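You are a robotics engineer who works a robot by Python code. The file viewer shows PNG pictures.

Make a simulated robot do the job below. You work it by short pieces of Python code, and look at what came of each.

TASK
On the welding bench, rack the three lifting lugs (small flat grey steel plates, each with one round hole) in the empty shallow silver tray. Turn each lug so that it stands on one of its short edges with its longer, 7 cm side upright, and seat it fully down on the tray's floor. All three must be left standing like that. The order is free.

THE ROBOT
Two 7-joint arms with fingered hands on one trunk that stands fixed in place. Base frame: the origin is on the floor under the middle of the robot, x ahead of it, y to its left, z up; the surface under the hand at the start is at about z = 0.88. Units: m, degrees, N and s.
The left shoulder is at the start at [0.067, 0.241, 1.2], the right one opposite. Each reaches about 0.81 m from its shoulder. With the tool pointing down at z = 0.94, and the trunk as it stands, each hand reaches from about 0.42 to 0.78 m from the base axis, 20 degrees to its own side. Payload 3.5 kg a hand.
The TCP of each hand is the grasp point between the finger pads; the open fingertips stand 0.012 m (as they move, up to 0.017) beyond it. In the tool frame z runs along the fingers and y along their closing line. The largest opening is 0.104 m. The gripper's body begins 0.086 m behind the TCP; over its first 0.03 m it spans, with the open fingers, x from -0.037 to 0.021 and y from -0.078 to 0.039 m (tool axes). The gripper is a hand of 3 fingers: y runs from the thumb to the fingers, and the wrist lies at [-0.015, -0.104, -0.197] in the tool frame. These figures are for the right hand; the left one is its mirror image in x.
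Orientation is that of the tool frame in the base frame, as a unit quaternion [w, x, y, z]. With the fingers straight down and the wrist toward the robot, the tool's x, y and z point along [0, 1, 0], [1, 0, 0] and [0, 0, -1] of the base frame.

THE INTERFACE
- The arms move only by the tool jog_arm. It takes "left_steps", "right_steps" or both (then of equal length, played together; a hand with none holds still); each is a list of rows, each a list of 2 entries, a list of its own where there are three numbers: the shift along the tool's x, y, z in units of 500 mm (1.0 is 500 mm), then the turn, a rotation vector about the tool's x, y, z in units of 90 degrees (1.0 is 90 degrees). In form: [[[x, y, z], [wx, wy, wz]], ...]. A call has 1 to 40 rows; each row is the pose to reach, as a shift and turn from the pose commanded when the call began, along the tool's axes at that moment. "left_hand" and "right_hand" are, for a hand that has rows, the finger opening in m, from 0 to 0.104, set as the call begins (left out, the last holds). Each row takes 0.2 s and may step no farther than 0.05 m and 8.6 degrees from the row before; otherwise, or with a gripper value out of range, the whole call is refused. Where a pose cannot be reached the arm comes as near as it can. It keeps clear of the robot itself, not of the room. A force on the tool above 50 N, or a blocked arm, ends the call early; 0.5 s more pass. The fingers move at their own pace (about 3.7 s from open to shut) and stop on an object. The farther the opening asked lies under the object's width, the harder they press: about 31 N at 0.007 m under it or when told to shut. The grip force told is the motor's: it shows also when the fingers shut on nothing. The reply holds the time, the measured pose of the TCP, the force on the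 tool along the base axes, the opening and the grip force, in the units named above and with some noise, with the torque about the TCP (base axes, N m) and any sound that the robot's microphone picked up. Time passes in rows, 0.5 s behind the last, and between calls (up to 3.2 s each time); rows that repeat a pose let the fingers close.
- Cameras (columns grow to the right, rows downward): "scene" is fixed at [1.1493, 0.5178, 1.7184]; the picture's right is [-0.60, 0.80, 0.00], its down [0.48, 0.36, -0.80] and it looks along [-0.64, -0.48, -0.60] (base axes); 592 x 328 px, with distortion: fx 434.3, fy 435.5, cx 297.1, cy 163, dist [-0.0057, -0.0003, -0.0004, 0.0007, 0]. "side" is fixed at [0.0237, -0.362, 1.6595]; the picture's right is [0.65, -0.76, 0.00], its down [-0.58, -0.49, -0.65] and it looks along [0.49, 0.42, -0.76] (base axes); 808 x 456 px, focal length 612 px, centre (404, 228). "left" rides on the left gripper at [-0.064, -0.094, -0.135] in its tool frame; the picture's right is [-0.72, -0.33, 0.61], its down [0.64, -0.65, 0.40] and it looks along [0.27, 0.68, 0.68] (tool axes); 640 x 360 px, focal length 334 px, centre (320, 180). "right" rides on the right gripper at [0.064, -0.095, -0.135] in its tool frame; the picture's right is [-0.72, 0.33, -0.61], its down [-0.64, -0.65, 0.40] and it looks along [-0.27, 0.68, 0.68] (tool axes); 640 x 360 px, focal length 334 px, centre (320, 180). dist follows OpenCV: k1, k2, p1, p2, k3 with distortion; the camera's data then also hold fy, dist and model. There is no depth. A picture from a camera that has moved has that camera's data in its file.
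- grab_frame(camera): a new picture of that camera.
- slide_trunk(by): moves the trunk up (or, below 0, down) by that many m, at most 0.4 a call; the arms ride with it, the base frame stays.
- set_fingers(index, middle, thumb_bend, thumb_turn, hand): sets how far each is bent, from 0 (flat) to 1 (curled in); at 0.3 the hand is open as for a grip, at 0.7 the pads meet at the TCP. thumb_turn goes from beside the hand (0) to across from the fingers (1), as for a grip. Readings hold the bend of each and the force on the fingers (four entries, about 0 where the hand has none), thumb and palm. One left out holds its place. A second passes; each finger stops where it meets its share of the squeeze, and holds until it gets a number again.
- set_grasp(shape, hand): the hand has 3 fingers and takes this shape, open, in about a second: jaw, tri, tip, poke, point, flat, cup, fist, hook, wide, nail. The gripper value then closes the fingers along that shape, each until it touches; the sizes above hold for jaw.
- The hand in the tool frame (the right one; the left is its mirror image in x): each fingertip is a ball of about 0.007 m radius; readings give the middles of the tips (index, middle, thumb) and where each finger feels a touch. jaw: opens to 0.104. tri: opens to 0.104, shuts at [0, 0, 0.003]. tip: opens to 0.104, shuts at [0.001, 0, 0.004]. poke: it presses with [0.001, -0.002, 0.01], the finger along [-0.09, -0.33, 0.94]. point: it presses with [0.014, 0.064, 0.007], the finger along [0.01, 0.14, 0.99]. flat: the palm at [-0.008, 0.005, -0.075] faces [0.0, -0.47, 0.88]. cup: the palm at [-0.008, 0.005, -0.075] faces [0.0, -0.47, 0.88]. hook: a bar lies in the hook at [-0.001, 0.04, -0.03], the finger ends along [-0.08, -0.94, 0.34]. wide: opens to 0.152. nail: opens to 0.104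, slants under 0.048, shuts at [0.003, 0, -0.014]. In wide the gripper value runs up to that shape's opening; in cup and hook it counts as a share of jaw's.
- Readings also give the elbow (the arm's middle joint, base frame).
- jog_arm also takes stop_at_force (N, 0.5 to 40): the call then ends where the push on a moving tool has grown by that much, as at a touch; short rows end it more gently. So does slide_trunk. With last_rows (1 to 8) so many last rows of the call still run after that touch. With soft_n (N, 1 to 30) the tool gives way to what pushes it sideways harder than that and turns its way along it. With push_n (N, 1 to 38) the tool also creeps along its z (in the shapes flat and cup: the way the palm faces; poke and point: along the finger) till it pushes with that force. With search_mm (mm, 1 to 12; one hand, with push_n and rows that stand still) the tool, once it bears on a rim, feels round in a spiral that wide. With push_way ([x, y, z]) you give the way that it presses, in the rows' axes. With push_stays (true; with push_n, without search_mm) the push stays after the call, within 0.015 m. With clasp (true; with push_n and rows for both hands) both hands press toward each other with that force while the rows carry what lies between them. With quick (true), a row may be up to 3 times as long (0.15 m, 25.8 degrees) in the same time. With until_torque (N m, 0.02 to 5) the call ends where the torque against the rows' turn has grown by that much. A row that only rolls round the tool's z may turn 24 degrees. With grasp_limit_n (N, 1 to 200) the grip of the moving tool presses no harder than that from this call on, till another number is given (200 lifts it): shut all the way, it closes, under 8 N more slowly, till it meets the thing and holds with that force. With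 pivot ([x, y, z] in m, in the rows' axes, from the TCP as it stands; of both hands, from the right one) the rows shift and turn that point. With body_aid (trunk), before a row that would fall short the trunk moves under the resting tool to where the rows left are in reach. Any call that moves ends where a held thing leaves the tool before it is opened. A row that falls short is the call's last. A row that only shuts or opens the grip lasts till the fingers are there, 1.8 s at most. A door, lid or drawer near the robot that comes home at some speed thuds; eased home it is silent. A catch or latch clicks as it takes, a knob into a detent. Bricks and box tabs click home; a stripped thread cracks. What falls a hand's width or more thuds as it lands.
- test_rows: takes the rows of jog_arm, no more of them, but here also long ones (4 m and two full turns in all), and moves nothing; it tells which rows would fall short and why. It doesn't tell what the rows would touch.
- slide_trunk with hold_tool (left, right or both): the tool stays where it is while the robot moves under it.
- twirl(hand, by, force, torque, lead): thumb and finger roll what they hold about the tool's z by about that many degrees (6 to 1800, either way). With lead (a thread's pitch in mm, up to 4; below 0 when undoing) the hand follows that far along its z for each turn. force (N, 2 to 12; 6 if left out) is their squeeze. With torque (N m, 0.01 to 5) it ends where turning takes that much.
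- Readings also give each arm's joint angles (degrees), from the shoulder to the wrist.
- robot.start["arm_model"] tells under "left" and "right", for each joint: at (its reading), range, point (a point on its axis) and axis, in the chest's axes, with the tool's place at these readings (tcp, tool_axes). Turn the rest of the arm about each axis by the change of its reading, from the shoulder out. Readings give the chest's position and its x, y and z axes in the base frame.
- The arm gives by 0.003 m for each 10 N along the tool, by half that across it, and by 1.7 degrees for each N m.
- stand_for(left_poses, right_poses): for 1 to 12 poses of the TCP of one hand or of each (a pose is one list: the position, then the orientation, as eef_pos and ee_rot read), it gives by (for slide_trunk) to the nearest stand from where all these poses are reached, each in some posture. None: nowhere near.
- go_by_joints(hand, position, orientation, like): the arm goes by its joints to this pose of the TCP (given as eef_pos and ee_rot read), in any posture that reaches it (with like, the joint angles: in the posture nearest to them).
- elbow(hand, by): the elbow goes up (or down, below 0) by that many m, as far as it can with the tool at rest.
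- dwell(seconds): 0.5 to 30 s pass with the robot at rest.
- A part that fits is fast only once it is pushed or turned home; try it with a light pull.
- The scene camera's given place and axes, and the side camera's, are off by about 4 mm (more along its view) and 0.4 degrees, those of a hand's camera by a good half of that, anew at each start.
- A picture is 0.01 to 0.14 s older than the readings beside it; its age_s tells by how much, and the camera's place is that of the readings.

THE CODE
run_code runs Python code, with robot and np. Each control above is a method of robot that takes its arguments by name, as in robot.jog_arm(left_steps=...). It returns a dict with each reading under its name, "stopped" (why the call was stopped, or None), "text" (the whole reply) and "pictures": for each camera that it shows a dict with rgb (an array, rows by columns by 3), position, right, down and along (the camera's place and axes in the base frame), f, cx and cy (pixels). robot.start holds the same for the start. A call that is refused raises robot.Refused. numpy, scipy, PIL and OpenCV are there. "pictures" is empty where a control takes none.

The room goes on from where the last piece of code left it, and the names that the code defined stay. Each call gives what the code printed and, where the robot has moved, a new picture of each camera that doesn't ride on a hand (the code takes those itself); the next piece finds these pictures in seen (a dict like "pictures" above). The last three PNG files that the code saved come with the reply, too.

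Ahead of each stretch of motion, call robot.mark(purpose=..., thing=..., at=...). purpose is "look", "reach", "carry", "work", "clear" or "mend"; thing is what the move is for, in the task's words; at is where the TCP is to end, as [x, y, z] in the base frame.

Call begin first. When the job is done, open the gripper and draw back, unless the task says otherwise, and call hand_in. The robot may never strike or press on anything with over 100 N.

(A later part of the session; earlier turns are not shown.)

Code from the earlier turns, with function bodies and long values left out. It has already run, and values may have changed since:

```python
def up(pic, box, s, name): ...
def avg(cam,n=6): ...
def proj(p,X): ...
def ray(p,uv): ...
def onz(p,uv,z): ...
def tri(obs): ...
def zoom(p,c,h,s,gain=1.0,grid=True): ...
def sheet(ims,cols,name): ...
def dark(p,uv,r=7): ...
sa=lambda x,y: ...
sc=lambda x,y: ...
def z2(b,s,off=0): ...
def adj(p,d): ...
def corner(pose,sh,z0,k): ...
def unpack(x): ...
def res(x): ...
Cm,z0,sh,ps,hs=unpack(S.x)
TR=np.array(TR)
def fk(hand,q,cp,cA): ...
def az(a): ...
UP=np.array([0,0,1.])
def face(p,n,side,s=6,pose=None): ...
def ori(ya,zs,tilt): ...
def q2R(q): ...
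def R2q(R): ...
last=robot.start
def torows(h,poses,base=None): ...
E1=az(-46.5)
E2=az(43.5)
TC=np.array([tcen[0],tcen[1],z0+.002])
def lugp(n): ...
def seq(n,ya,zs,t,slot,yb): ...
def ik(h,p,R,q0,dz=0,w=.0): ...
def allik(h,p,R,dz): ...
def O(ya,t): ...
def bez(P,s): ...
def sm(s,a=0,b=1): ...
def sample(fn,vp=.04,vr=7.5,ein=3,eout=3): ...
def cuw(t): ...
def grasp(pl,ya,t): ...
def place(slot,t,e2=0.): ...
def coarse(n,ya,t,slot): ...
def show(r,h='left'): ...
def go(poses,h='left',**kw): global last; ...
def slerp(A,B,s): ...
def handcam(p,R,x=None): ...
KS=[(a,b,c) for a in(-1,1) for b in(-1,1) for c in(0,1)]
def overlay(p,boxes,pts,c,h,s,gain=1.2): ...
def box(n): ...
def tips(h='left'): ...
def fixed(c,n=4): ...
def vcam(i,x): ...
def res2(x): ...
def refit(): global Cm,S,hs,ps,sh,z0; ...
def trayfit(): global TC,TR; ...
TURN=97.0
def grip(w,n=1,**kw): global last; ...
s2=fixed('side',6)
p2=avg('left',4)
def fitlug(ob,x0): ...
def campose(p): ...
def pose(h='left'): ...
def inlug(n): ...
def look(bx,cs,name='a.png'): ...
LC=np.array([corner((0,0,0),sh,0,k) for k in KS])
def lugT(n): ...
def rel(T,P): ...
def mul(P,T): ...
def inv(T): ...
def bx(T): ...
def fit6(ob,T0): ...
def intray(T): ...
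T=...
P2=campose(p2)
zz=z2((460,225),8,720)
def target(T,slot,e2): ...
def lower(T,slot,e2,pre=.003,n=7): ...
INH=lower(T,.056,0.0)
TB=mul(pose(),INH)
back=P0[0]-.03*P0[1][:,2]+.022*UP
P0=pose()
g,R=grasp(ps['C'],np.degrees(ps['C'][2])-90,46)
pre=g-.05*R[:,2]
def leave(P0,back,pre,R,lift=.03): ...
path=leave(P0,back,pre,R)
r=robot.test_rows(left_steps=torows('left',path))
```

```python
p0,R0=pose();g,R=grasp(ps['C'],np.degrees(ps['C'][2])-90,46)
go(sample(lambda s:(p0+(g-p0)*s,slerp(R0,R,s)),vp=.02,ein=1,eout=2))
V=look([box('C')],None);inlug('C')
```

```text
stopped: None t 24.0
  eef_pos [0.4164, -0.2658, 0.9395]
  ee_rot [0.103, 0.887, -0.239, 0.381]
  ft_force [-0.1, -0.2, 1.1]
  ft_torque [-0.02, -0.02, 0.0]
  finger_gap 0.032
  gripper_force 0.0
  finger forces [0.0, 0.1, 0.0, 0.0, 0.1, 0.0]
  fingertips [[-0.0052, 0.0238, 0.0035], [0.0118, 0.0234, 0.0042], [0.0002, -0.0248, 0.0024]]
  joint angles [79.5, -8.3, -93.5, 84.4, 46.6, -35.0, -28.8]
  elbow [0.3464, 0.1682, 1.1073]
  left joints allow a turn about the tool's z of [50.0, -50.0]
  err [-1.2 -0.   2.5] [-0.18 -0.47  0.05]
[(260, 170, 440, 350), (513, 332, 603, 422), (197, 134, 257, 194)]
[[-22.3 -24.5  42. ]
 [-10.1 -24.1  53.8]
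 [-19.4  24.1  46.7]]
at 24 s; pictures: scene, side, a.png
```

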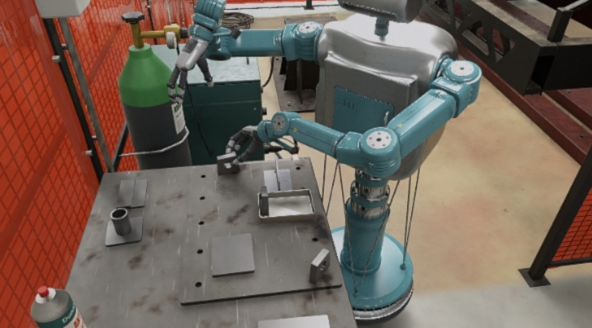

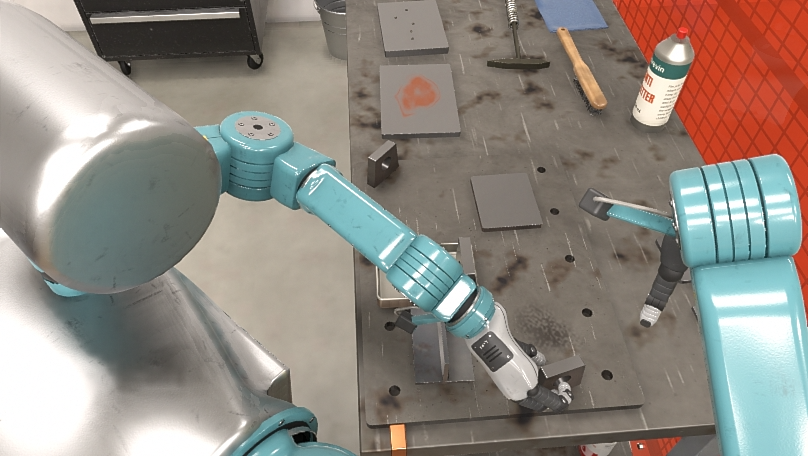

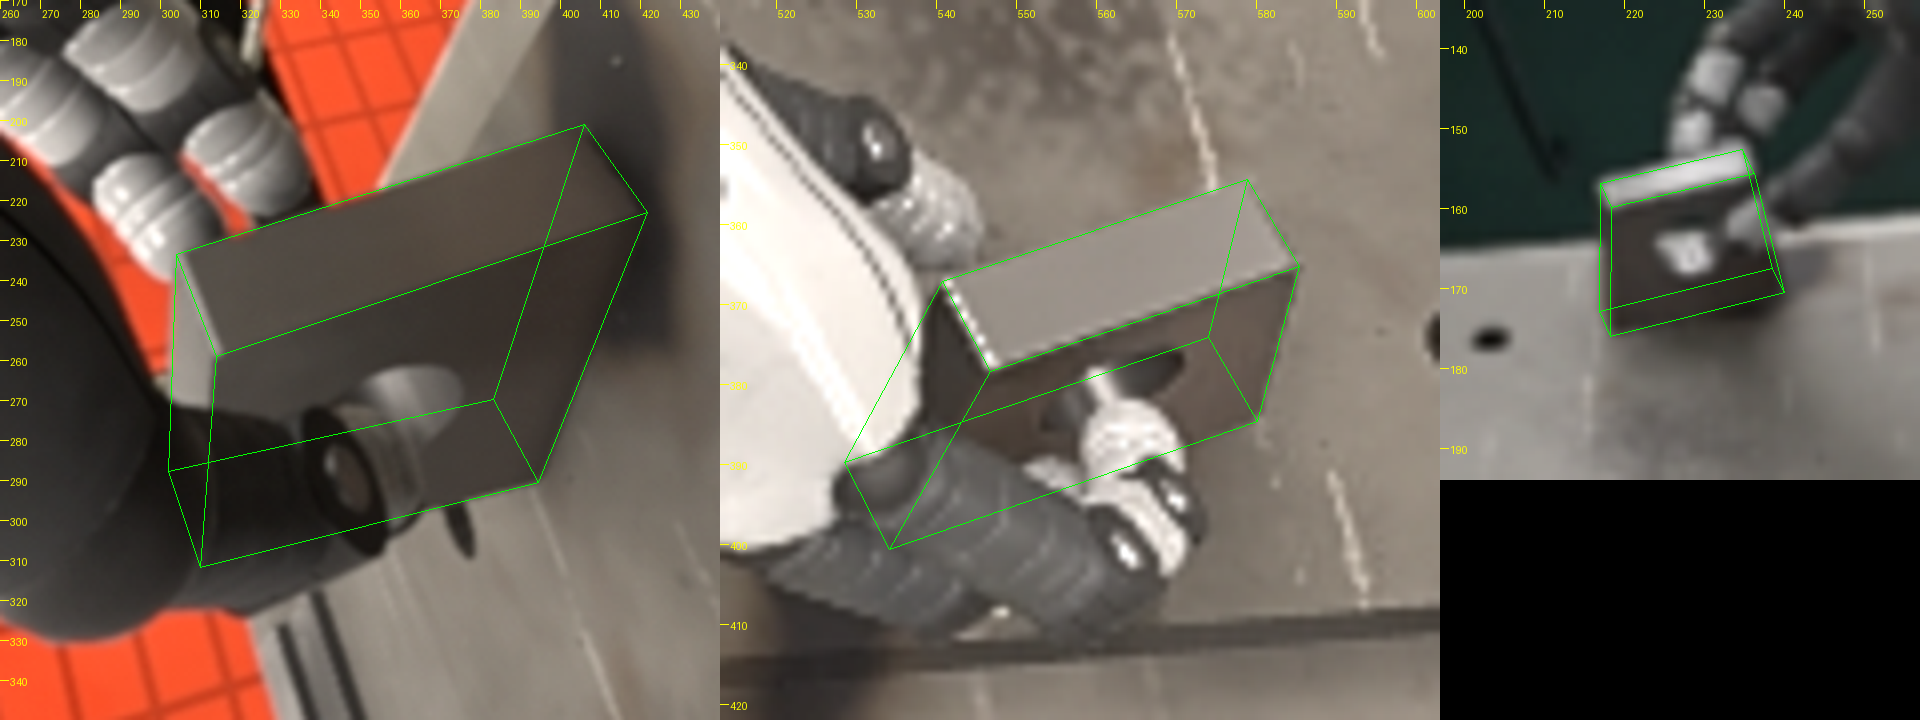

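```python
p0,R0=pose();print((p0-g)*1000)
go([(g,R0)]*6,left_hand=0.0)
V=look([box('C')],None);inlug('C')
```

```text
[-1.2344625  -0.04882     2.49863709]
stopped: None t 25.7
  eef_pos [0.4196, -0.2658, 0.937]
  ee_rot [0.102, 0.887, -0.239, 0.381]
  ft_force [-1.2, 0.0, 0.0]
  ft_torque [0.03, 0.02, -0.01]
  finger_gap 0.0093
  gripper_force 30.8
  finger forces [19.6, 9.3, 0.0, 0.0, 28.8, 0.1]
  fingertips [[-0.0043, 0.0112, 0.0039], [0.0111, 0.0102, 0.0033], [0.0, -0.0135, 0.0016]]
  joint angles [79.3, -8.3, -93.8, 84.0, 46.6, -34.6, -29.1]
  elbow [0.3477, 0.1688, 1.1083]
  left_mean force [-0.26, -0.22, 0.15]
  left_touch [[-0.0049, 0.0068, 0.0032], [0.0121, 0.006, 0.0022], [0.0006, -0.0091, 0.0019]]
  right_mean force [0.02, 0.03, -0.09]
  left joints allow a turn about the tool's z of [50.0, -50.0]
  err [-0.6  0.4 -2. ] [ 0.14  0.06 -0.02]
[(260, 170, 440, 350), (513, 332, 603, 422), (197, 134, 257, 194)]
[[-21.1 -11.1  37.8]
 [-10.9 -10.1  49.4]
 [-19.8  13.6  42.6]]
at 26 s; pictures: scene, side, a.png
```

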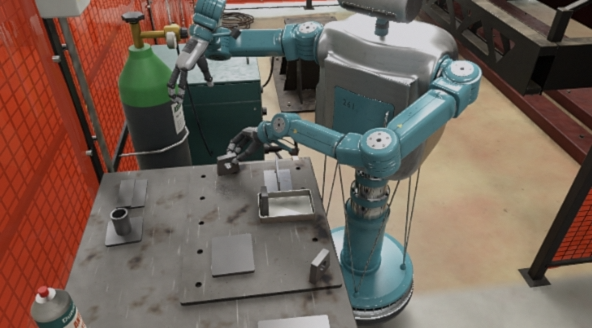

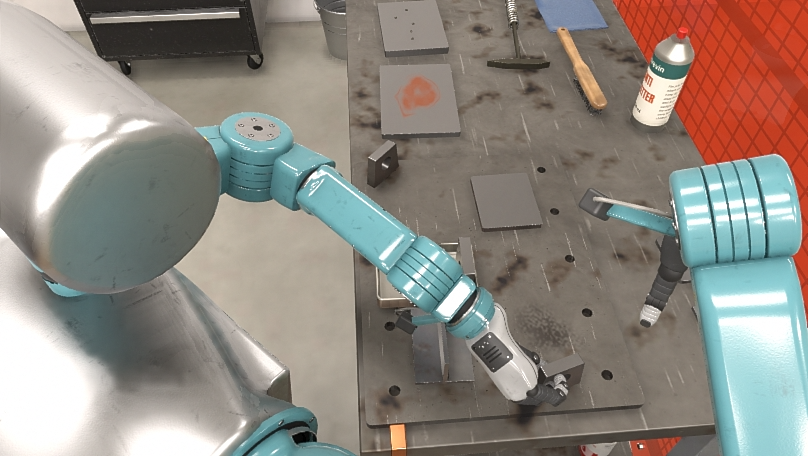

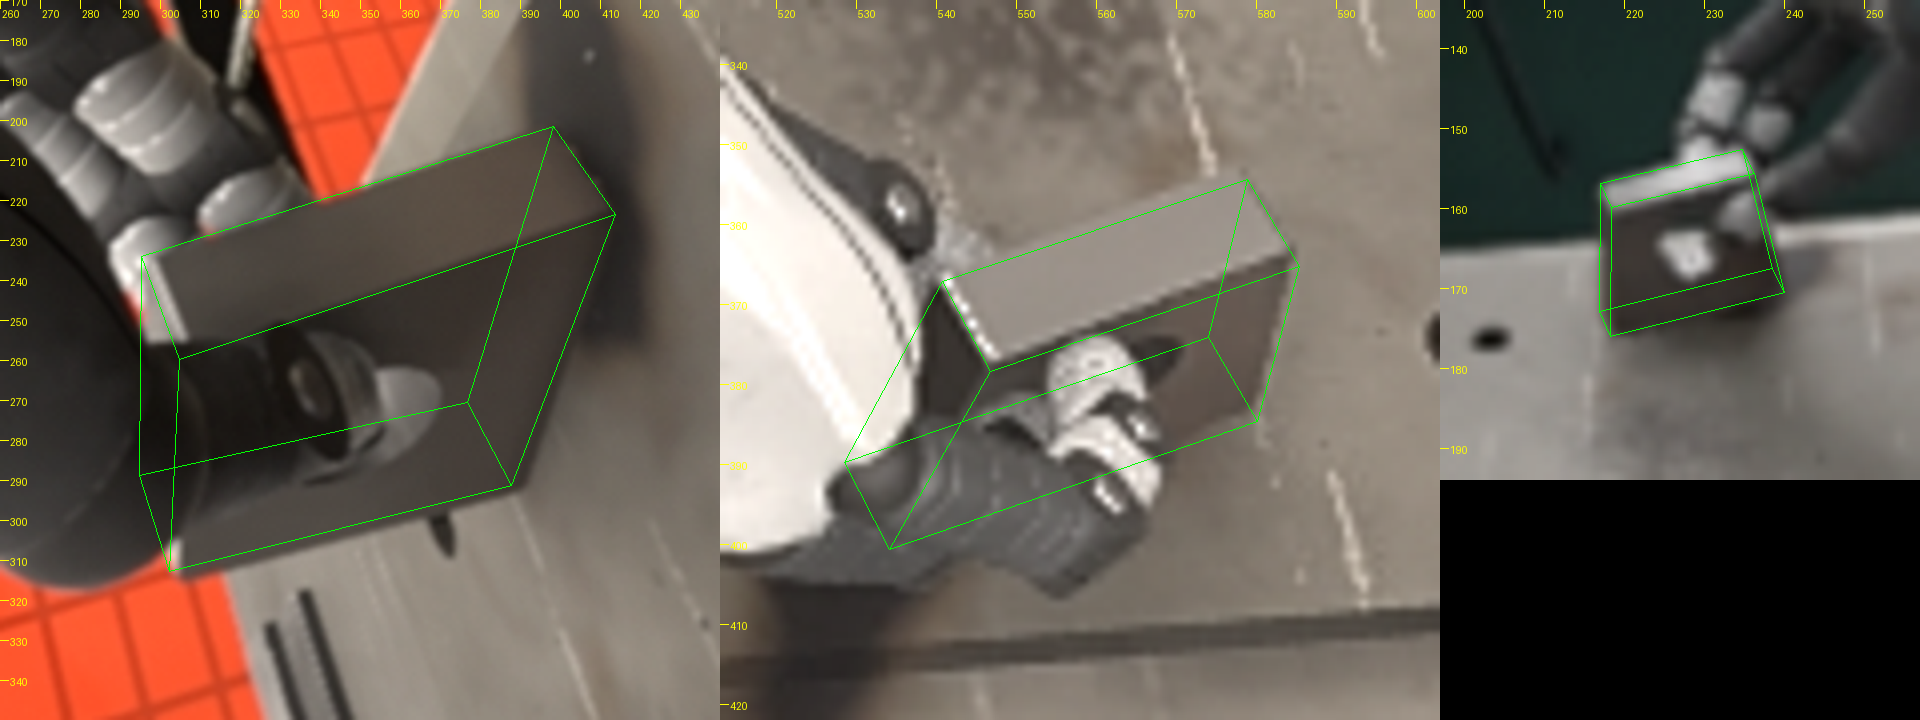

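```python
TC[2]=z0+.004
from scipy.spatial import cKDTree
def cloud(B,n=(14,5,14)):
    a,b,c=[x.reshape(-1,1) for x in np.meshgrid(*[np.linspace(0,1,k) for k in n],indexing='ij')]
    return sum(B[i]*(a if k[0]>0 else 1-a)*(b if k[1]>0 else 1-b)*(c if k[2] else 1-c) for i,k in enumerate(KS))
WEB=np.array([(TR[4] if a>0 else TR[5])+b*.003*E1-(1-c)*.05*UP for a,b,c in KS])
def fing(op):
    d=op/.024*1.
    F=[((x,y+dy*d,z),r) for x in(-.006,.011) for y,dy,z,r in[(.011,.012,.004,.0075),(.024,.008,-.008,.0075),(.031,.005,-.019,.008),(.038,.002,-.03,.01)]]
    F+=[((0,-.013-.011*d,.003),.008),((0,-.024-.01*d,-.016),.01),((0,-.04-.003*d,-.05),.013),((-.068,-.102,-.143),.022)]
    return np.array([f[0] for f in F]),np.array([f[1] for f in F])
def clear(path,I,obs,op=0):
    Tt=cKDTree(np.vstack([cloud(o,(30,5,20)) for o in obs]));F,rr=fing(op)
    if I is not None: print('lug',[int(Tt.query(cloud(bx(mul(P,I))))[0].min()*1000) for P in path])
    print('hand',[int((Tt.query(F@P[1].T+P[0])[0]-rr).min()*1000) for P in path])
p0,R0=pose();INH=rel(lugT('C'),(p0,R0))
pl,Rb=place(0,46-3.5,.004);hov=pl+.036*UP
path=sample(lambda s:(bez([p0,p0+.15*UP,hov+.13*UP,hov],s),O(-120.3+(120.3-46.5)*sm(s,.08,.85),46-100.5*sm(s,.06,.9))),vp=.028,vr=7)
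clear(path,INH,[WEB,bx(TB)]);clear([(pl,Rb)],INH,[WEB,bx(TB)],.02)
r=robot.test_rows(left_steps=torows('left',path));print(len(path),r['text'])
```

```text
lug [109, 108, 105, 95, 89, 85, 84, 85, 84, 75, 67, 63, 60, 59, 56, 54, 53, 52, 50, 43, 37, 32, 26, 27, 27]
hand [41, 52, 71, 101, 111, 115, 115, 115, 115, 113, 111, 109, 108, 105, 101, 98, 93, 88, 81, 73, 61, 46, 35, 28, 26]
lug [27]
hand [12]
25 every row is in reach
left fingertips at the last pose, as now bent (base frame): [[0.486, -0.028, 0.982], [0.493, -0.021, 0.97], [0.472, -0.007, 0.98]]
at 26 s; pictures: scene, side
```

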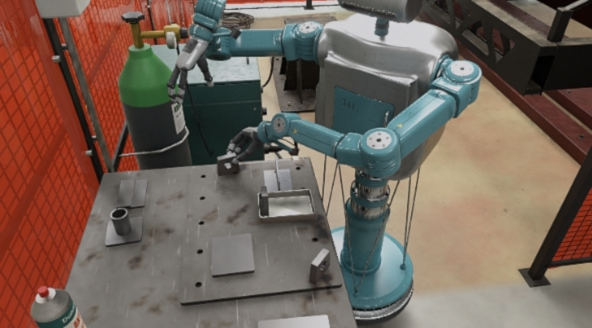

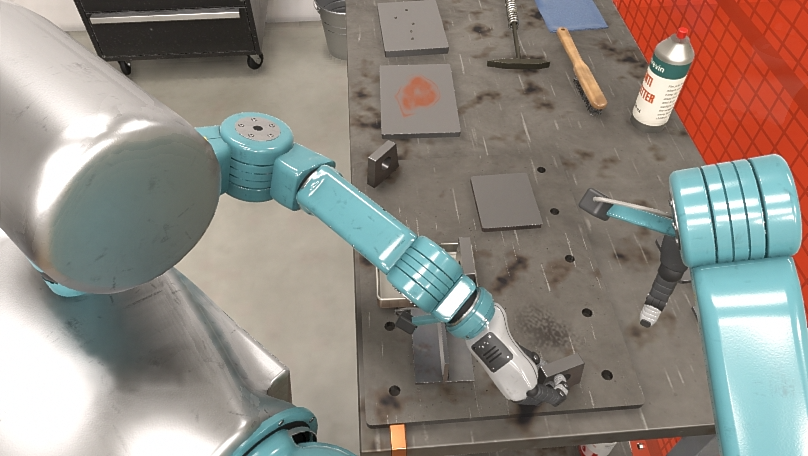

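```python
robot.mark(purpose='carry',thing='second lifting lug',at=pl.tolist())
go(path);V=look([bx(mul(pose(),INH)),bx(TB)],None);intray(mul(pose(),INH))
def labels(T):
    for v,(c,h,s,off) in zip(V,[((350,260),90,4,0),(None,45,8,720),(None,30,8,1440)]):
        c=proj(v,bx(T).mean(0))[0] if c is None else c;b=np.array([int(c[0]-h),int(c[1]-h)])
        print({k:tuple(int(x) for x in (uv-b)*s+[off,0]) for k,uv in zip(KS,proj(v,bx(T)))})
labels(mul(pose(),INH))
```

```text
stopped: None t 31.2
  eef_pos [0.4826, -0.0157, 0.9819]
  ee_rot [0.168, 0.825, 0.329, -0.428]
  ft_force [-0.4, -0.5, -3.5]
  ft_torque [0.05, -0.04, 0.02]
  finger_gap 0.0089
  gripper_force 30.9
  finger forces [17.9, 10.9, 0.0, 0.0, 28.6, 0.0]
  fingertips [[-0.0054, 0.0112, 0.0036], [0.0111, 0.0102, 0.0033], [0.0006, -0.0136, 0.0024]]
  joint angles [70.0, 27.5, -67.6, 78.4, 117.9, -56.0, 2.5]
  elbow [0.3208, 0.3592, 1.0806]
  left_touch [[-0.0049, 0.0076, 0.0041], [0.0114, 0.0065, 0.004], [0.0007, -0.009, 0.0019]]
  left joints allow a turn about the tool's z of [50.0, -130.0]
  err [ 0.7 -1.   2. ] [-0.02  0.15 -0.21]
[(260, 170, 440, 350), (382, 199, 472, 289), (255, 161, 315, 221)]
[[  9.5 -13.5 107.8]
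 [  9.5  42.9  89.6]
 [ -6.9 -13.5 107.8]
 [ -6.9  42.9  89.6]
 [  9.4 -26.6  40.2]
 [  9.4  32.4  35.9]
 [ -7.  -26.6  40.2]
 [ -6.9  32.4  35.9]]
{(-1, -1, 0): (553, 126), (-1, -1, 1): (141, 256), (-1, 1, 0): (615, 214), (-1, 1, 1): (179, 359), (1, -1, 0): (467, 402), (1, -1, 1): (139, 475), (1, 1, 0): (511, 485), (1, 1, 1): (169, 571)}
{(-1, -1, 0): (1146, 322), (-1, -1, 1): (1115, 147), (-1, 1, 0): (1051, 326), (-1, 1, 1): (1026, 150), (1, -1, 0): (1137, 616), (1, -1, 1): (1109, 376), (1, 1, 0): (1047, 620), (1, 1, 1): (1023, 380)}
{(-1, -1, 0): (1650, 109), (-1, -1, 1): (1667, 263), (-1, 1, 0): (1700, 105), (-1, 1, 1): (1718, 259), (1, -1, 0): (1651, 240), (1, -1, 1): (1667, 366), (1, 1, 0): (1698, 236), (1, 1, 1): (1716, 362)}
at 31 s; pictures: scene, side, a.png
```

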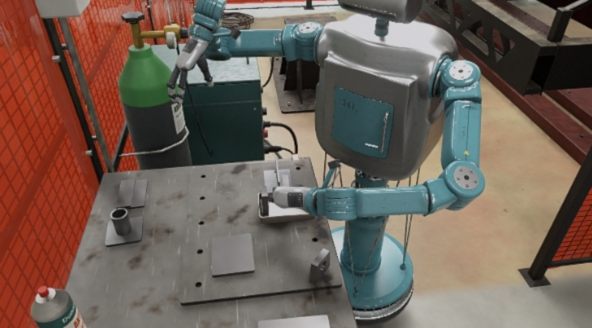

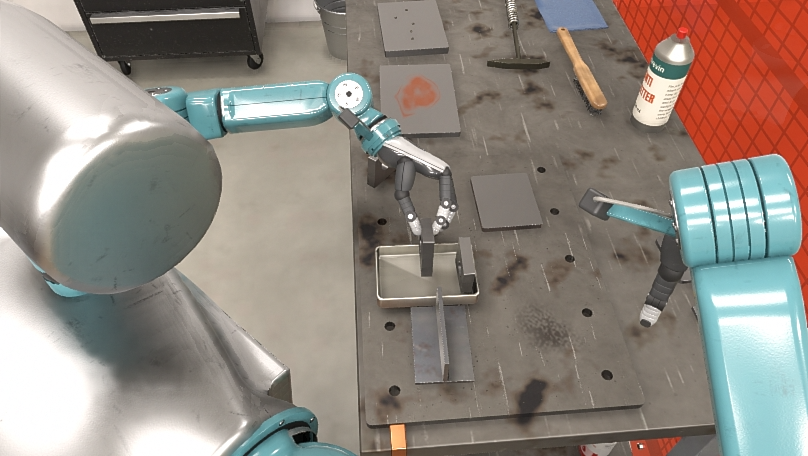

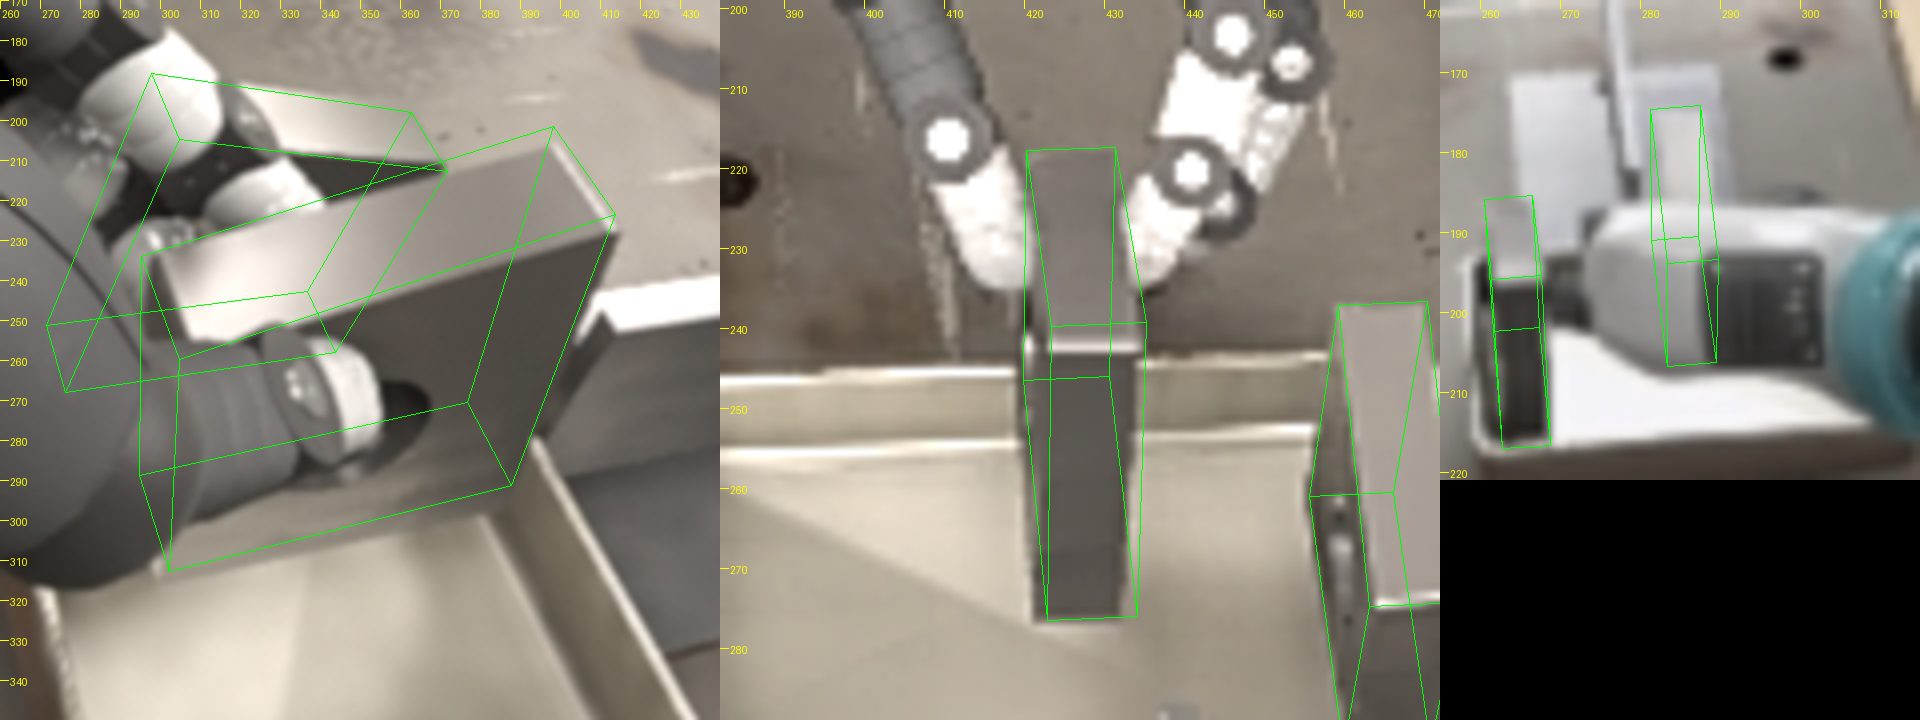

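```python
u1=z2((260,170),4);u2=z2((382,199),8,720);u3=z2((255,161),8,1440)
T=fit6([(V[0],{(-1,-1,0):u1(553,141),(-1,1,0):u1(620,231),(-1,-1,1):u1(152,252),(1,1,1):u1(160,577)}),
(V[1],{(-1,-1,0):u2(1142,346),(-1,1,0):u2(1047,349),(-1,-1,1):u2(1115,146),(-1,1,1):u2(1026,149),(1,-1,0):u2(1121,620),(1,1,0):u2(1031,624)}),
(V[2],{(-1,-1,0):u3(1654,111),(-1,1,0):u3(1703,108)})],mul(pose(),INH))
intray(T);V=look([bx(T)],None)
I=rel(T,pose());Pg=mul(target(T,.001,.003),inv(I));clear([Pg],I,[bx(TB)],.02)
```

```text
shift [-0.8  0.3 -1.4] rot [ 3.3  1.1 -1. ] 1.5 0.49
[[  9.  -15.6 104.9]
 [  9.7  41.7  89.9]
 [ -7.3 -15.3 105.2]
 [ -6.6  42.   90.3]
 [  7.4 -24.9  36.6]
 [  8.5  34.3  35.7]
 [ -8.9 -24.6  36.9]
 [ -7.9  34.6  36. ]]
[(260, 170, 440, 350), (381, 200, 471, 290), (255, 161, 315, 221)]
lug [40]
hand [11]
at 31 s; pictures: a.png
```

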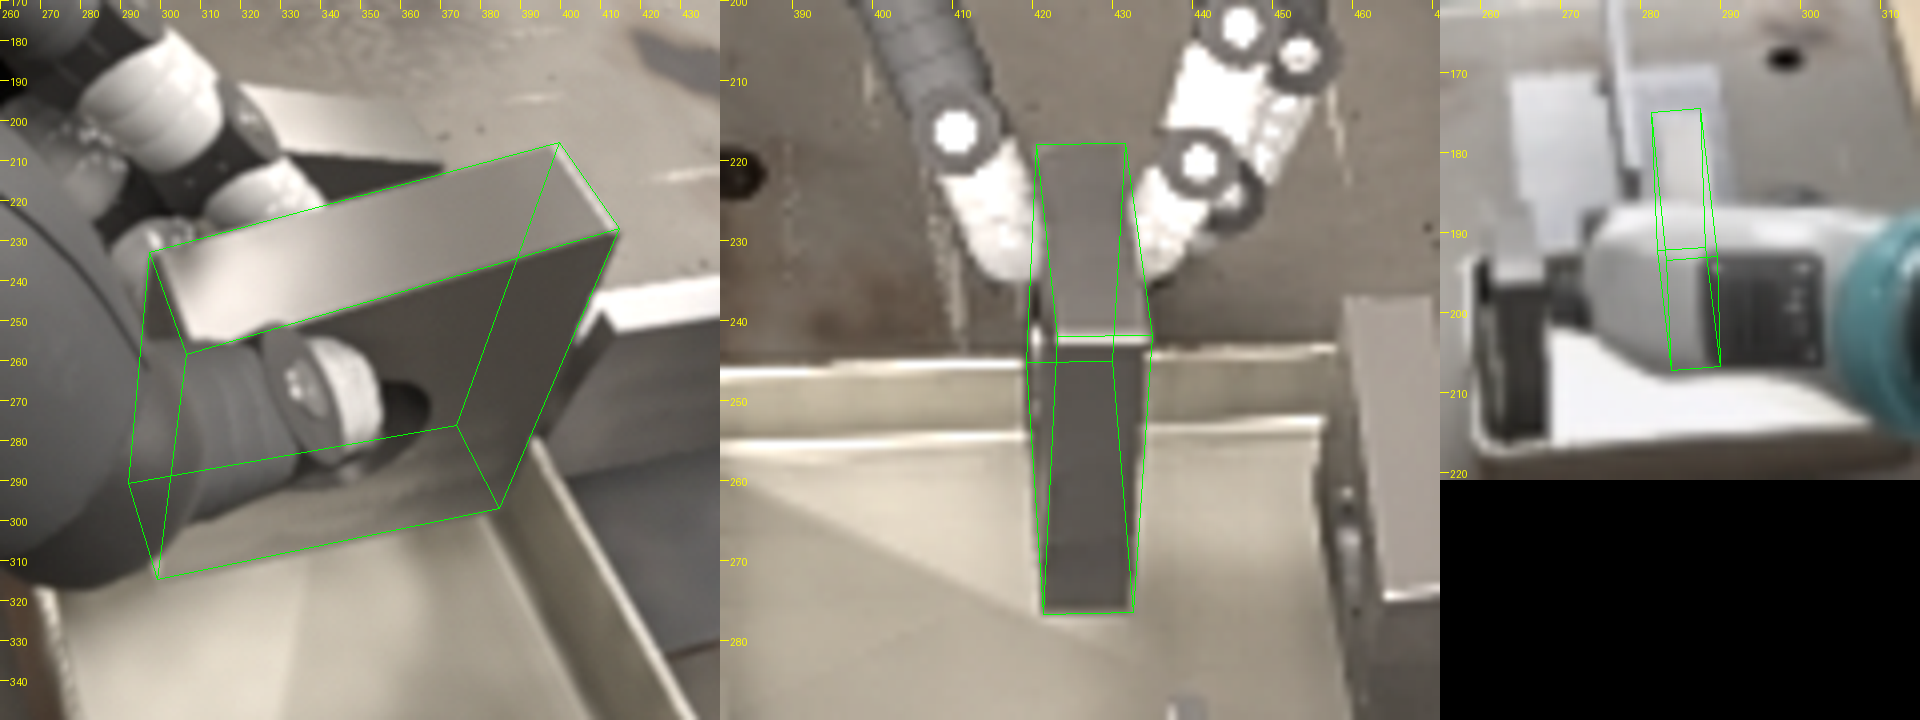

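```python
def lower(T,slot,e2,pre=.004,n=7):
    P0=pose();I=rel(T,P0);Pg=mul(target(T,slot,e2),inv(I));a=Pg[0]+pre*UP
    path=sample(lambda s:(bez([P0[0],np.r_[a[:2],.6*P0[0][2]+.4*a[2]],a],s),slerp(P0[1],Pg[1],min(1,s*1.2))),vp=.005,ein=0,eout=1)
    path+=[(a-.0011*(i+1)*UP,Pg[1]) for i in range(n)]
    go(path,stop_at_force=14);P=pose();print('height over goal',((P[0]-Pg[0])*1000).round(1));return I
INH=lower(T,.001,.003)
V=look([bx(mul(pose(),INH)),bx(TB)],None);intray(mul(pose(),INH))
```

```text
stopped: None t 34.3
  eef_pos [0.4816, -0.0187, 0.9448]
  ee_rot [0.18, 0.827, 0.331, -0.417]
  ft_force [-0.2, -0.5, 4.6]
  ft_torque [0.03, -0.04, 0.02]
  finger_gap 0.0087
  gripper_force 31.1
  finger forces [18.2, 11.3, 0.0, 0.1, 29.3, 0.0]
  fingertips [[-0.0054, 0.0112, 0.0036], [0.0111, 0.0102, 0.0033], [-0.0004, -0.0133, 0.0014]]
  joint angles [65.6, 27.0, -67.2, 77.3, 116.3, -53.3, -1.9]
  elbow [0.3082, 0.3519, 1.0585]
  left_touch [[-0.0042, 0.007, 0.0036], [0.0122, 0.006, 0.0041], [0.0003, -0.009, 0.0015]]
  left joints allow a turn about the tool's z of [50.0, -130.0]
  err [ 0.3 -0.9  2.8] [-0.27 -0.04 -0.05]
height over goal [ 0.3 -0.9 -0.9]
[(260, 170, 440, 350), (382, 217, 472, 307), (255, 171, 315, 231)]
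[[  9.9 -18.6  67.7]
 [ 10.   38.9  53.4]
 [ -6.4 -18.6  67.7]
 [ -6.3  38.9  53.3]
 [ 10.1 -27.2  -0.6]
 [ 10.2  32.1  -0.9]
 [ -6.2 -27.1  -0.7]
 [ -6.1  32.1  -1. ]]
at 34 s; pictures: scene, side, a.png
```

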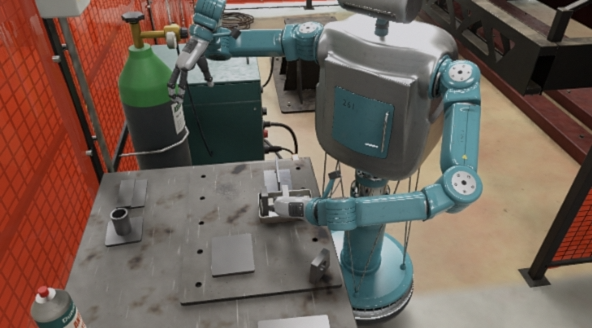

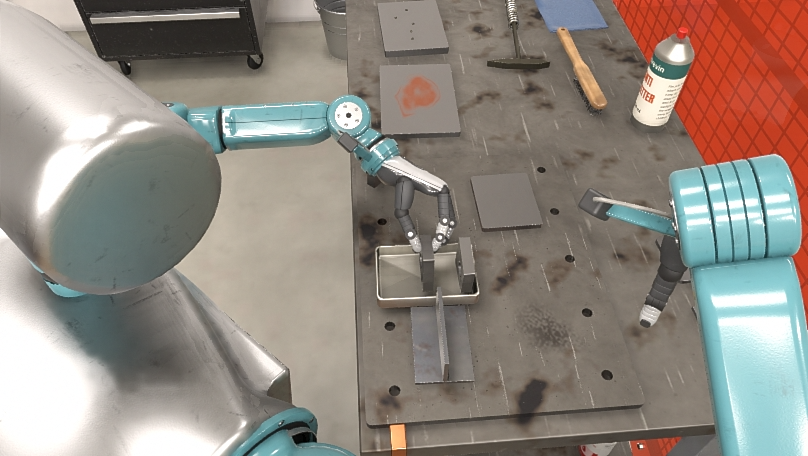

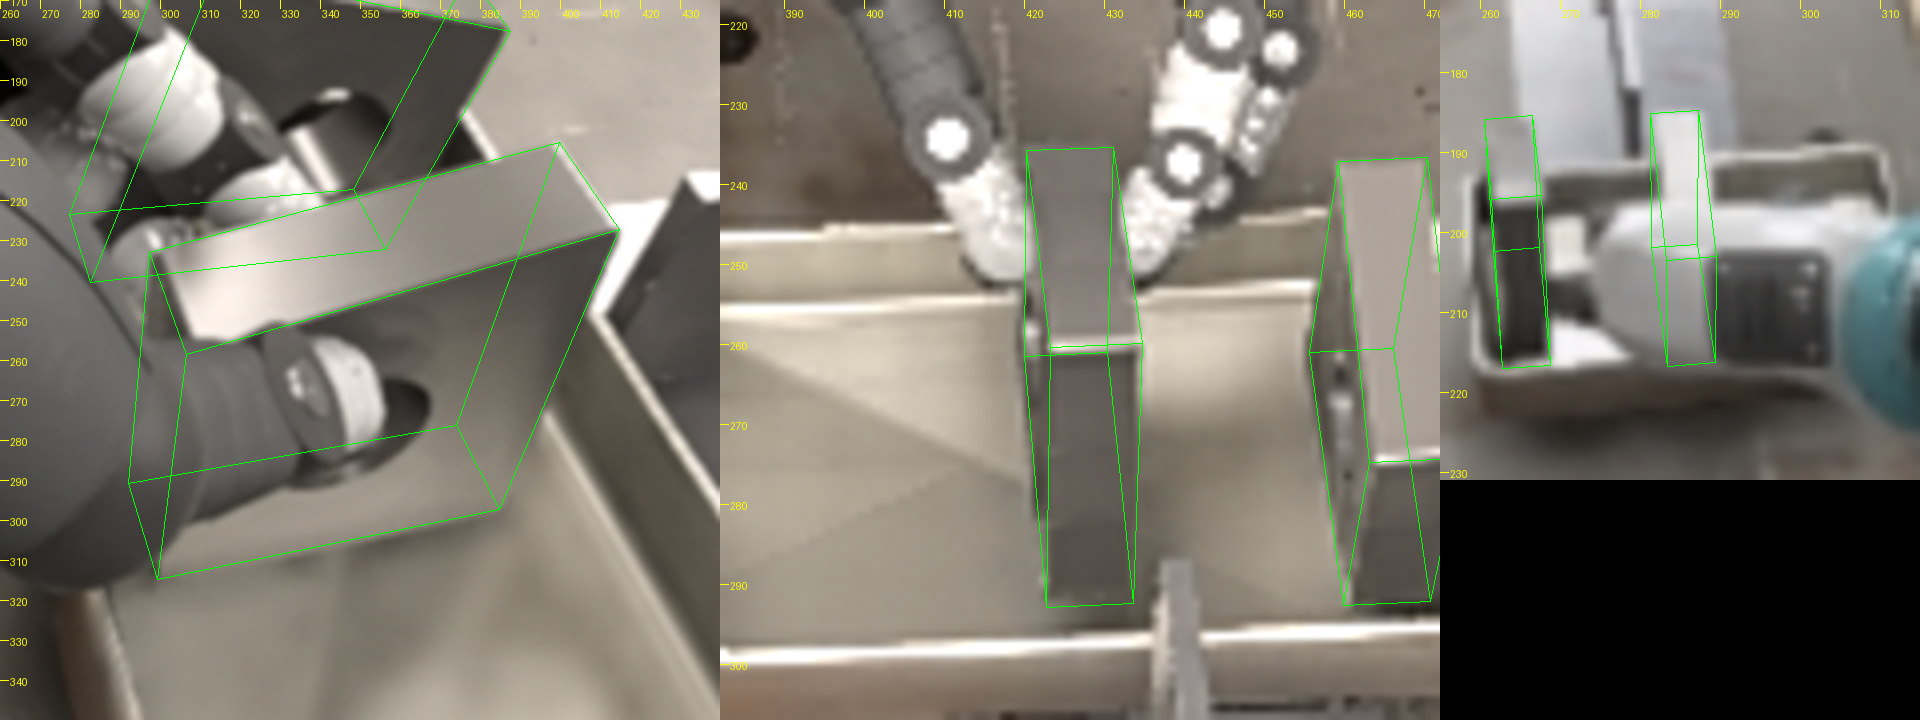

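```python
TCc=mul(pose(),INH)
P0=pose();back=P0[0]-.03*P0[1][:,2]+.022*UP
robot.mark(purpose='clear',thing='second lifting lug',at=back.tolist())
grip(.029)
P0=pose();g,R=grasp(ps['A'],np.degrees(ps['A'][2])-90,46);pre=g-.05*R[:,2]+.003*UP
path=leave(P0,back,pre,R,.04);print(np.array([p for p,_ in path]).round(3));clear(path,None,[bx(TB),bx(TCc),box('A')],.021)
r=robot.test_rows(left_steps=torows('left',path));print(r['text'])
Tt=cKDTree(cloud(box('A')));F,rr=fing(.024);mc=min((Tt.query(F@P[1].T+P[0])[0]-rr).min() for P in path);print(mc)
if 'every row is in reach' in r['text'] and last['left_finger_gap']>.025 and mc>.02:
    robot.mark(purpose='reach',thing='third lifting lug',at=g.tolist())
    go(path);V=look([box('A')],None)
    a=overlay(V[0],[box('A')],tips(),(400,270),90,5);b=overlay(V[1],[bx(TB),bx(TCc)],[],(440,270),75,6);sheet([a[0],b[0]],2,'b.png');print(a[1],b[1])
```

```text
stopped: None t 36.5
  eef_pos [0.4815, -0.0188, 0.9453]
  ee_rot [0.178, 0.826, 0.333, -0.419]
  ft_force [0.6, 0.5, -0.8]
  ft_torque [0.03, 0.04, 0.01]
  finger_gap 0.029
  gripper_force 0.0
  finger forces [0.0, 0.1, 0.0, 0.0, 0.1, 0.0]
  fingertips [[-0.0062, 0.0213, 0.0039], [0.0108, 0.022, 0.0036], [0.0002, -0.0234, 0.003]]
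  joint angles [65.7, 27.0, -67.2, 77.4, 116.2, -53.4, -1.5]
  elbow [0.3109, 0.3539, 1.0626]
  left_mean force [0.08, -0.11, -0.42]
  right_mean force [-0.06, -0.07, 0.07]
  left joints allow a turn about the tool's z of [50.0, -130.0]
[[ 0.483 -0.015  0.952]
 [ 0.488 -0.01   0.964]
 [ 0.496 -0.003  0.981]
 [ 0.502  0.011  0.997]
 [ 0.503  0.022  1.002]
 [ 0.504  0.033  1.005]
 [ 0.504  0.043  1.007]
 [ 0.504  0.054  1.008]
 [ 0.504  0.064  1.009]
 [ 0.505  0.074  1.009]
 [ 0.505  0.084  1.009]
 [ 0.505  0.094  1.009]
 [ 0.506  0.104  1.008]
 [ 0.507  0.115  1.006]
 [ 0.508  0.125  1.004]
 [ 0.51   0.136  1.001]
 [ 0.514  0.147  0.996]
 [ 0.52   0.157  0.989]
 [ 0.528  0.163  0.98 ]
 [ 0.533  0.164  0.976]]
hand [5, 5, 18, 37, 47, 55, 61, 65, 70, 76, 82, 83, 77, 71, 66, 61, 55, 46, 35, 29]
every row is in reach
left fingertips at the last pose, as now bent (base frame): [[0.532, 0.142, 0.964], [0.544, 0.143, 0.976], [0.533, 0.187, 0.969]]
0.030340167215167975
stopped: None t 40.9
  eef_pos [0.5309, 0.164, 0.9702]
  ee_rot [-0.013, 0.92, 0.025, 0.39]
  ft_force [-0.2, -0.2, -0.4]
  ft_torque [0.0, 0.01, -0.01]
  finger_gap 0.0292
  gripper_force 0.1
  finger forces [0.0, 0.0, 0.0, 0.0, 0.1, 0.1]
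  fingertips [[-0.0062, 0.0213, 0.0039], [0.0108, 0.022, 0.0036], [-0.0001, -0.0215, 0.0021]]
  joint angles [71.5, 59.3, -75.5, 120.5, 51.5, -36.9, -31.7]
  elbow [0.2287, 0.4862, 1.1303]
  left joints allow a turn about the tool's z of [220.0, -140.0]
  err [-1.4  0.1 -4.7] [ 0.32 -0.03  0.18]
[(260, 170, 440, 350), (337, 118, 427, 208), (290, 235, 350, 295)]
(310, 180, 490, 360) (365, 195, 515, 345)
at 41 s; pictures: scene, side, a.png, b.png
```

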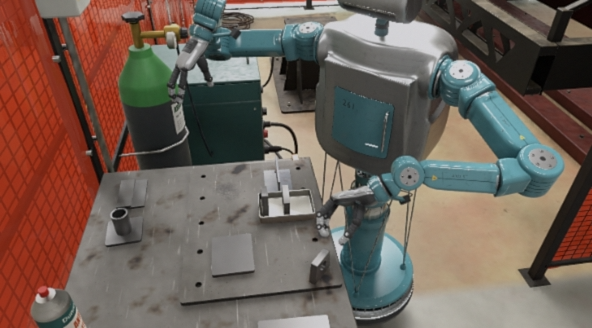

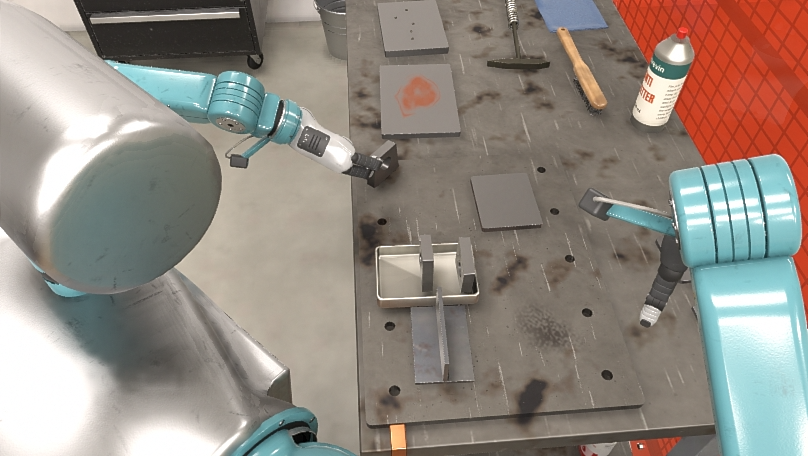

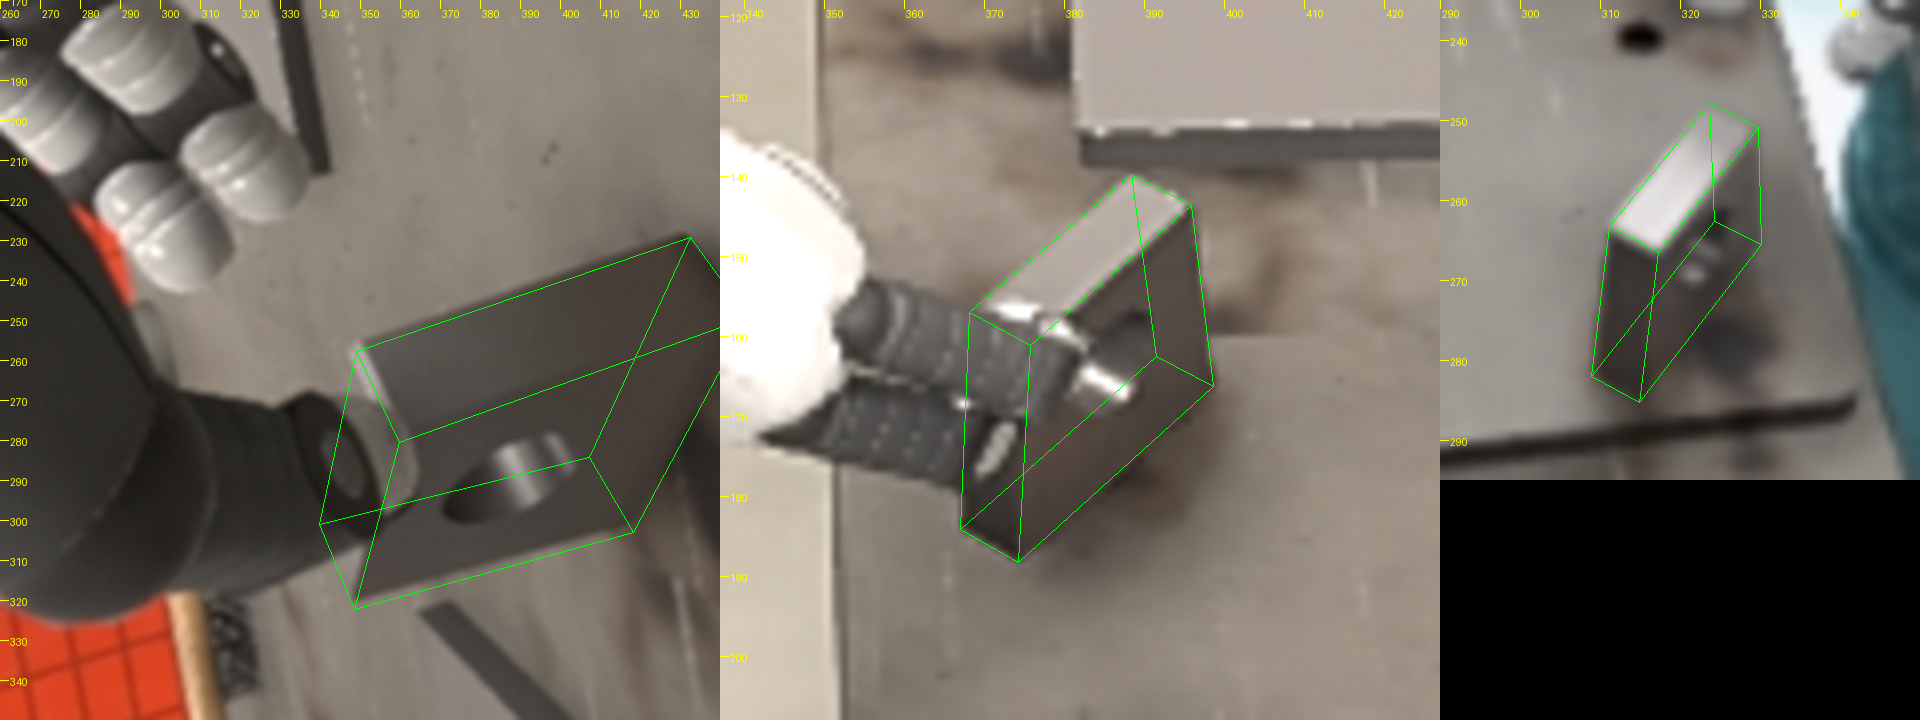

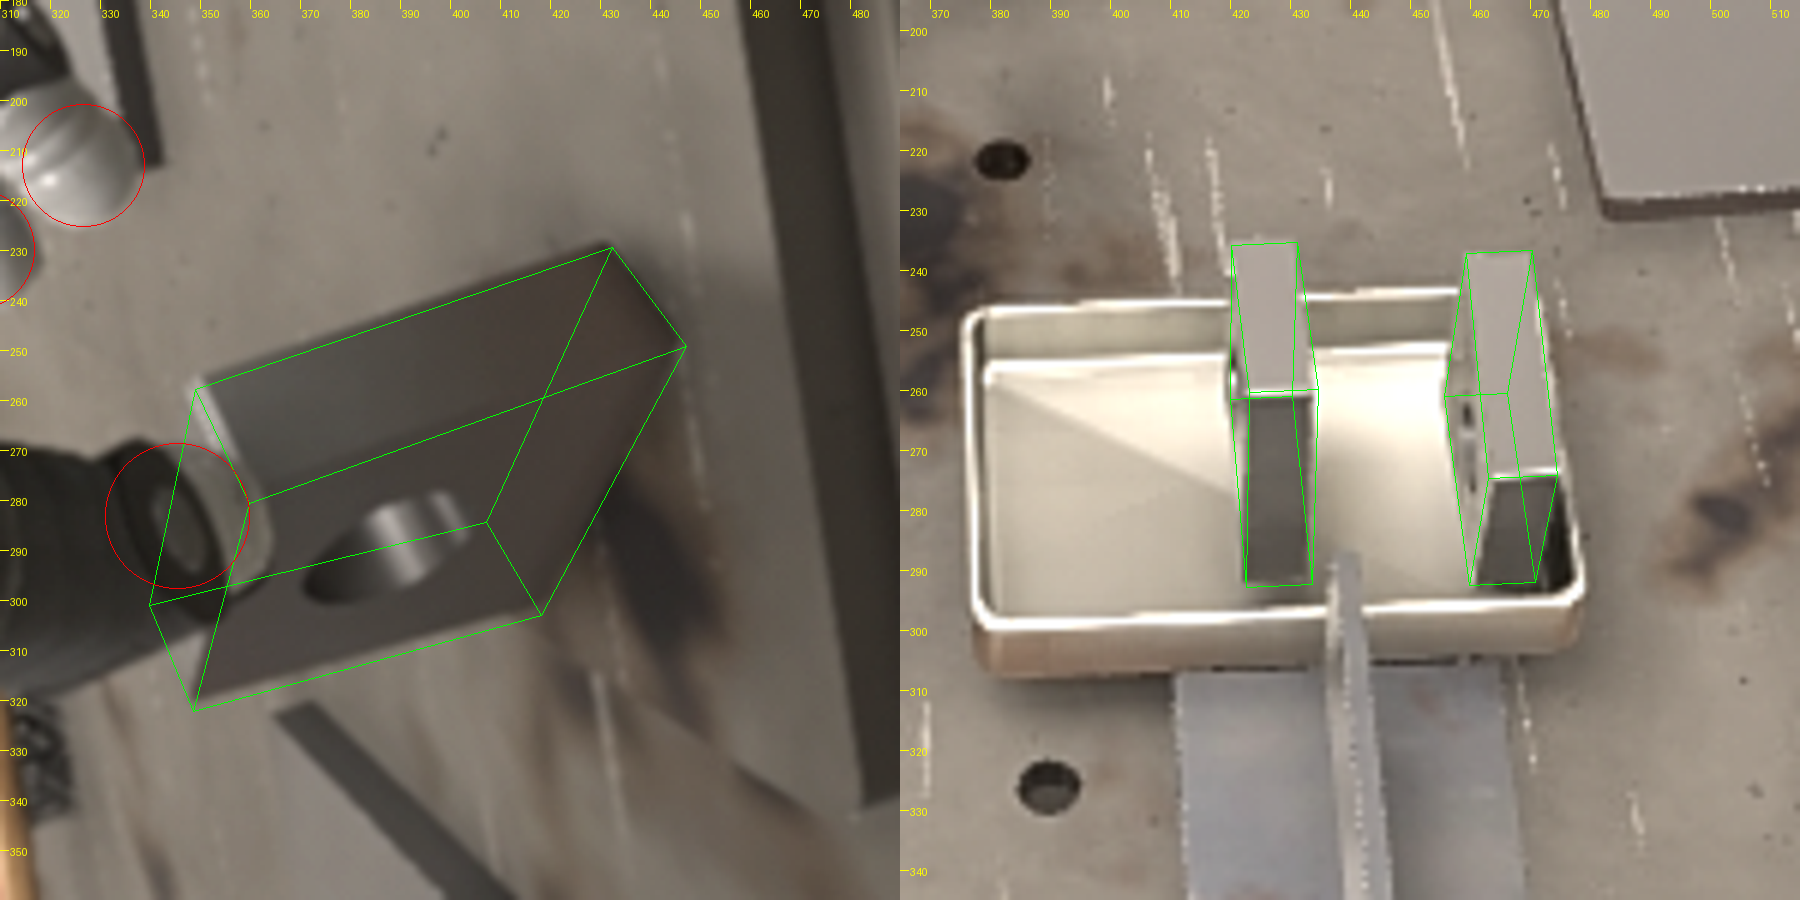

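```python
p0,R0=pose();g,R=grasp(ps['A'],np.degrees(ps['A'][2])-90,46);g2=g+.0015*R[:,2]+.001*R[:,1]-.0005*UP
go(sample(lambda s:(p0+(g2-p0)*s,slerp(R0,R,s)),vp=.02,ein=1,eout=2))
V=look([box('A')],None);inlug('A')
```

```text
stopped: None t 42.2
  eef_pos [0.5703, 0.1632, 0.9366]
  ee_rot [-0.008, 0.92, 0.023, 0.392]
  ft_force [0.9, 0.8, -0.2]
  ft_torque [0.01, 0.0, 0.02]
  finger_gap 0.0292
  gripper_force 0.0
  finger forces [0.0, 0.1, 0.0, 0.0, 0.0, 0.0]
  fingertips [[-0.0062, 0.0213, 0.0039], [0.0108, 0.022, 0.0036], [-0.0001, -0.0215, 0.0021]]
  joint angles [70.8, 54.2, -78.2, 108.7, 55.2, -30.2, -39.6]
  elbow [0.2456, 0.471, 1.1146]
  left joints allow a turn about the tool's z of [220.0, -100.0]
  err [0.5 0.6 0. ] [-0.11 -0.29 -0.28]
[(260, 170, 440, 350), (337, 118, 427, 208), (290, 235, 350, 295)]
[[-20.2 -21.8  37.1]
 [ -8.7 -22.5  49.6]
 [-17.1  21.   42.6]]
at 42 s; pictures: scene, side, a.png
```

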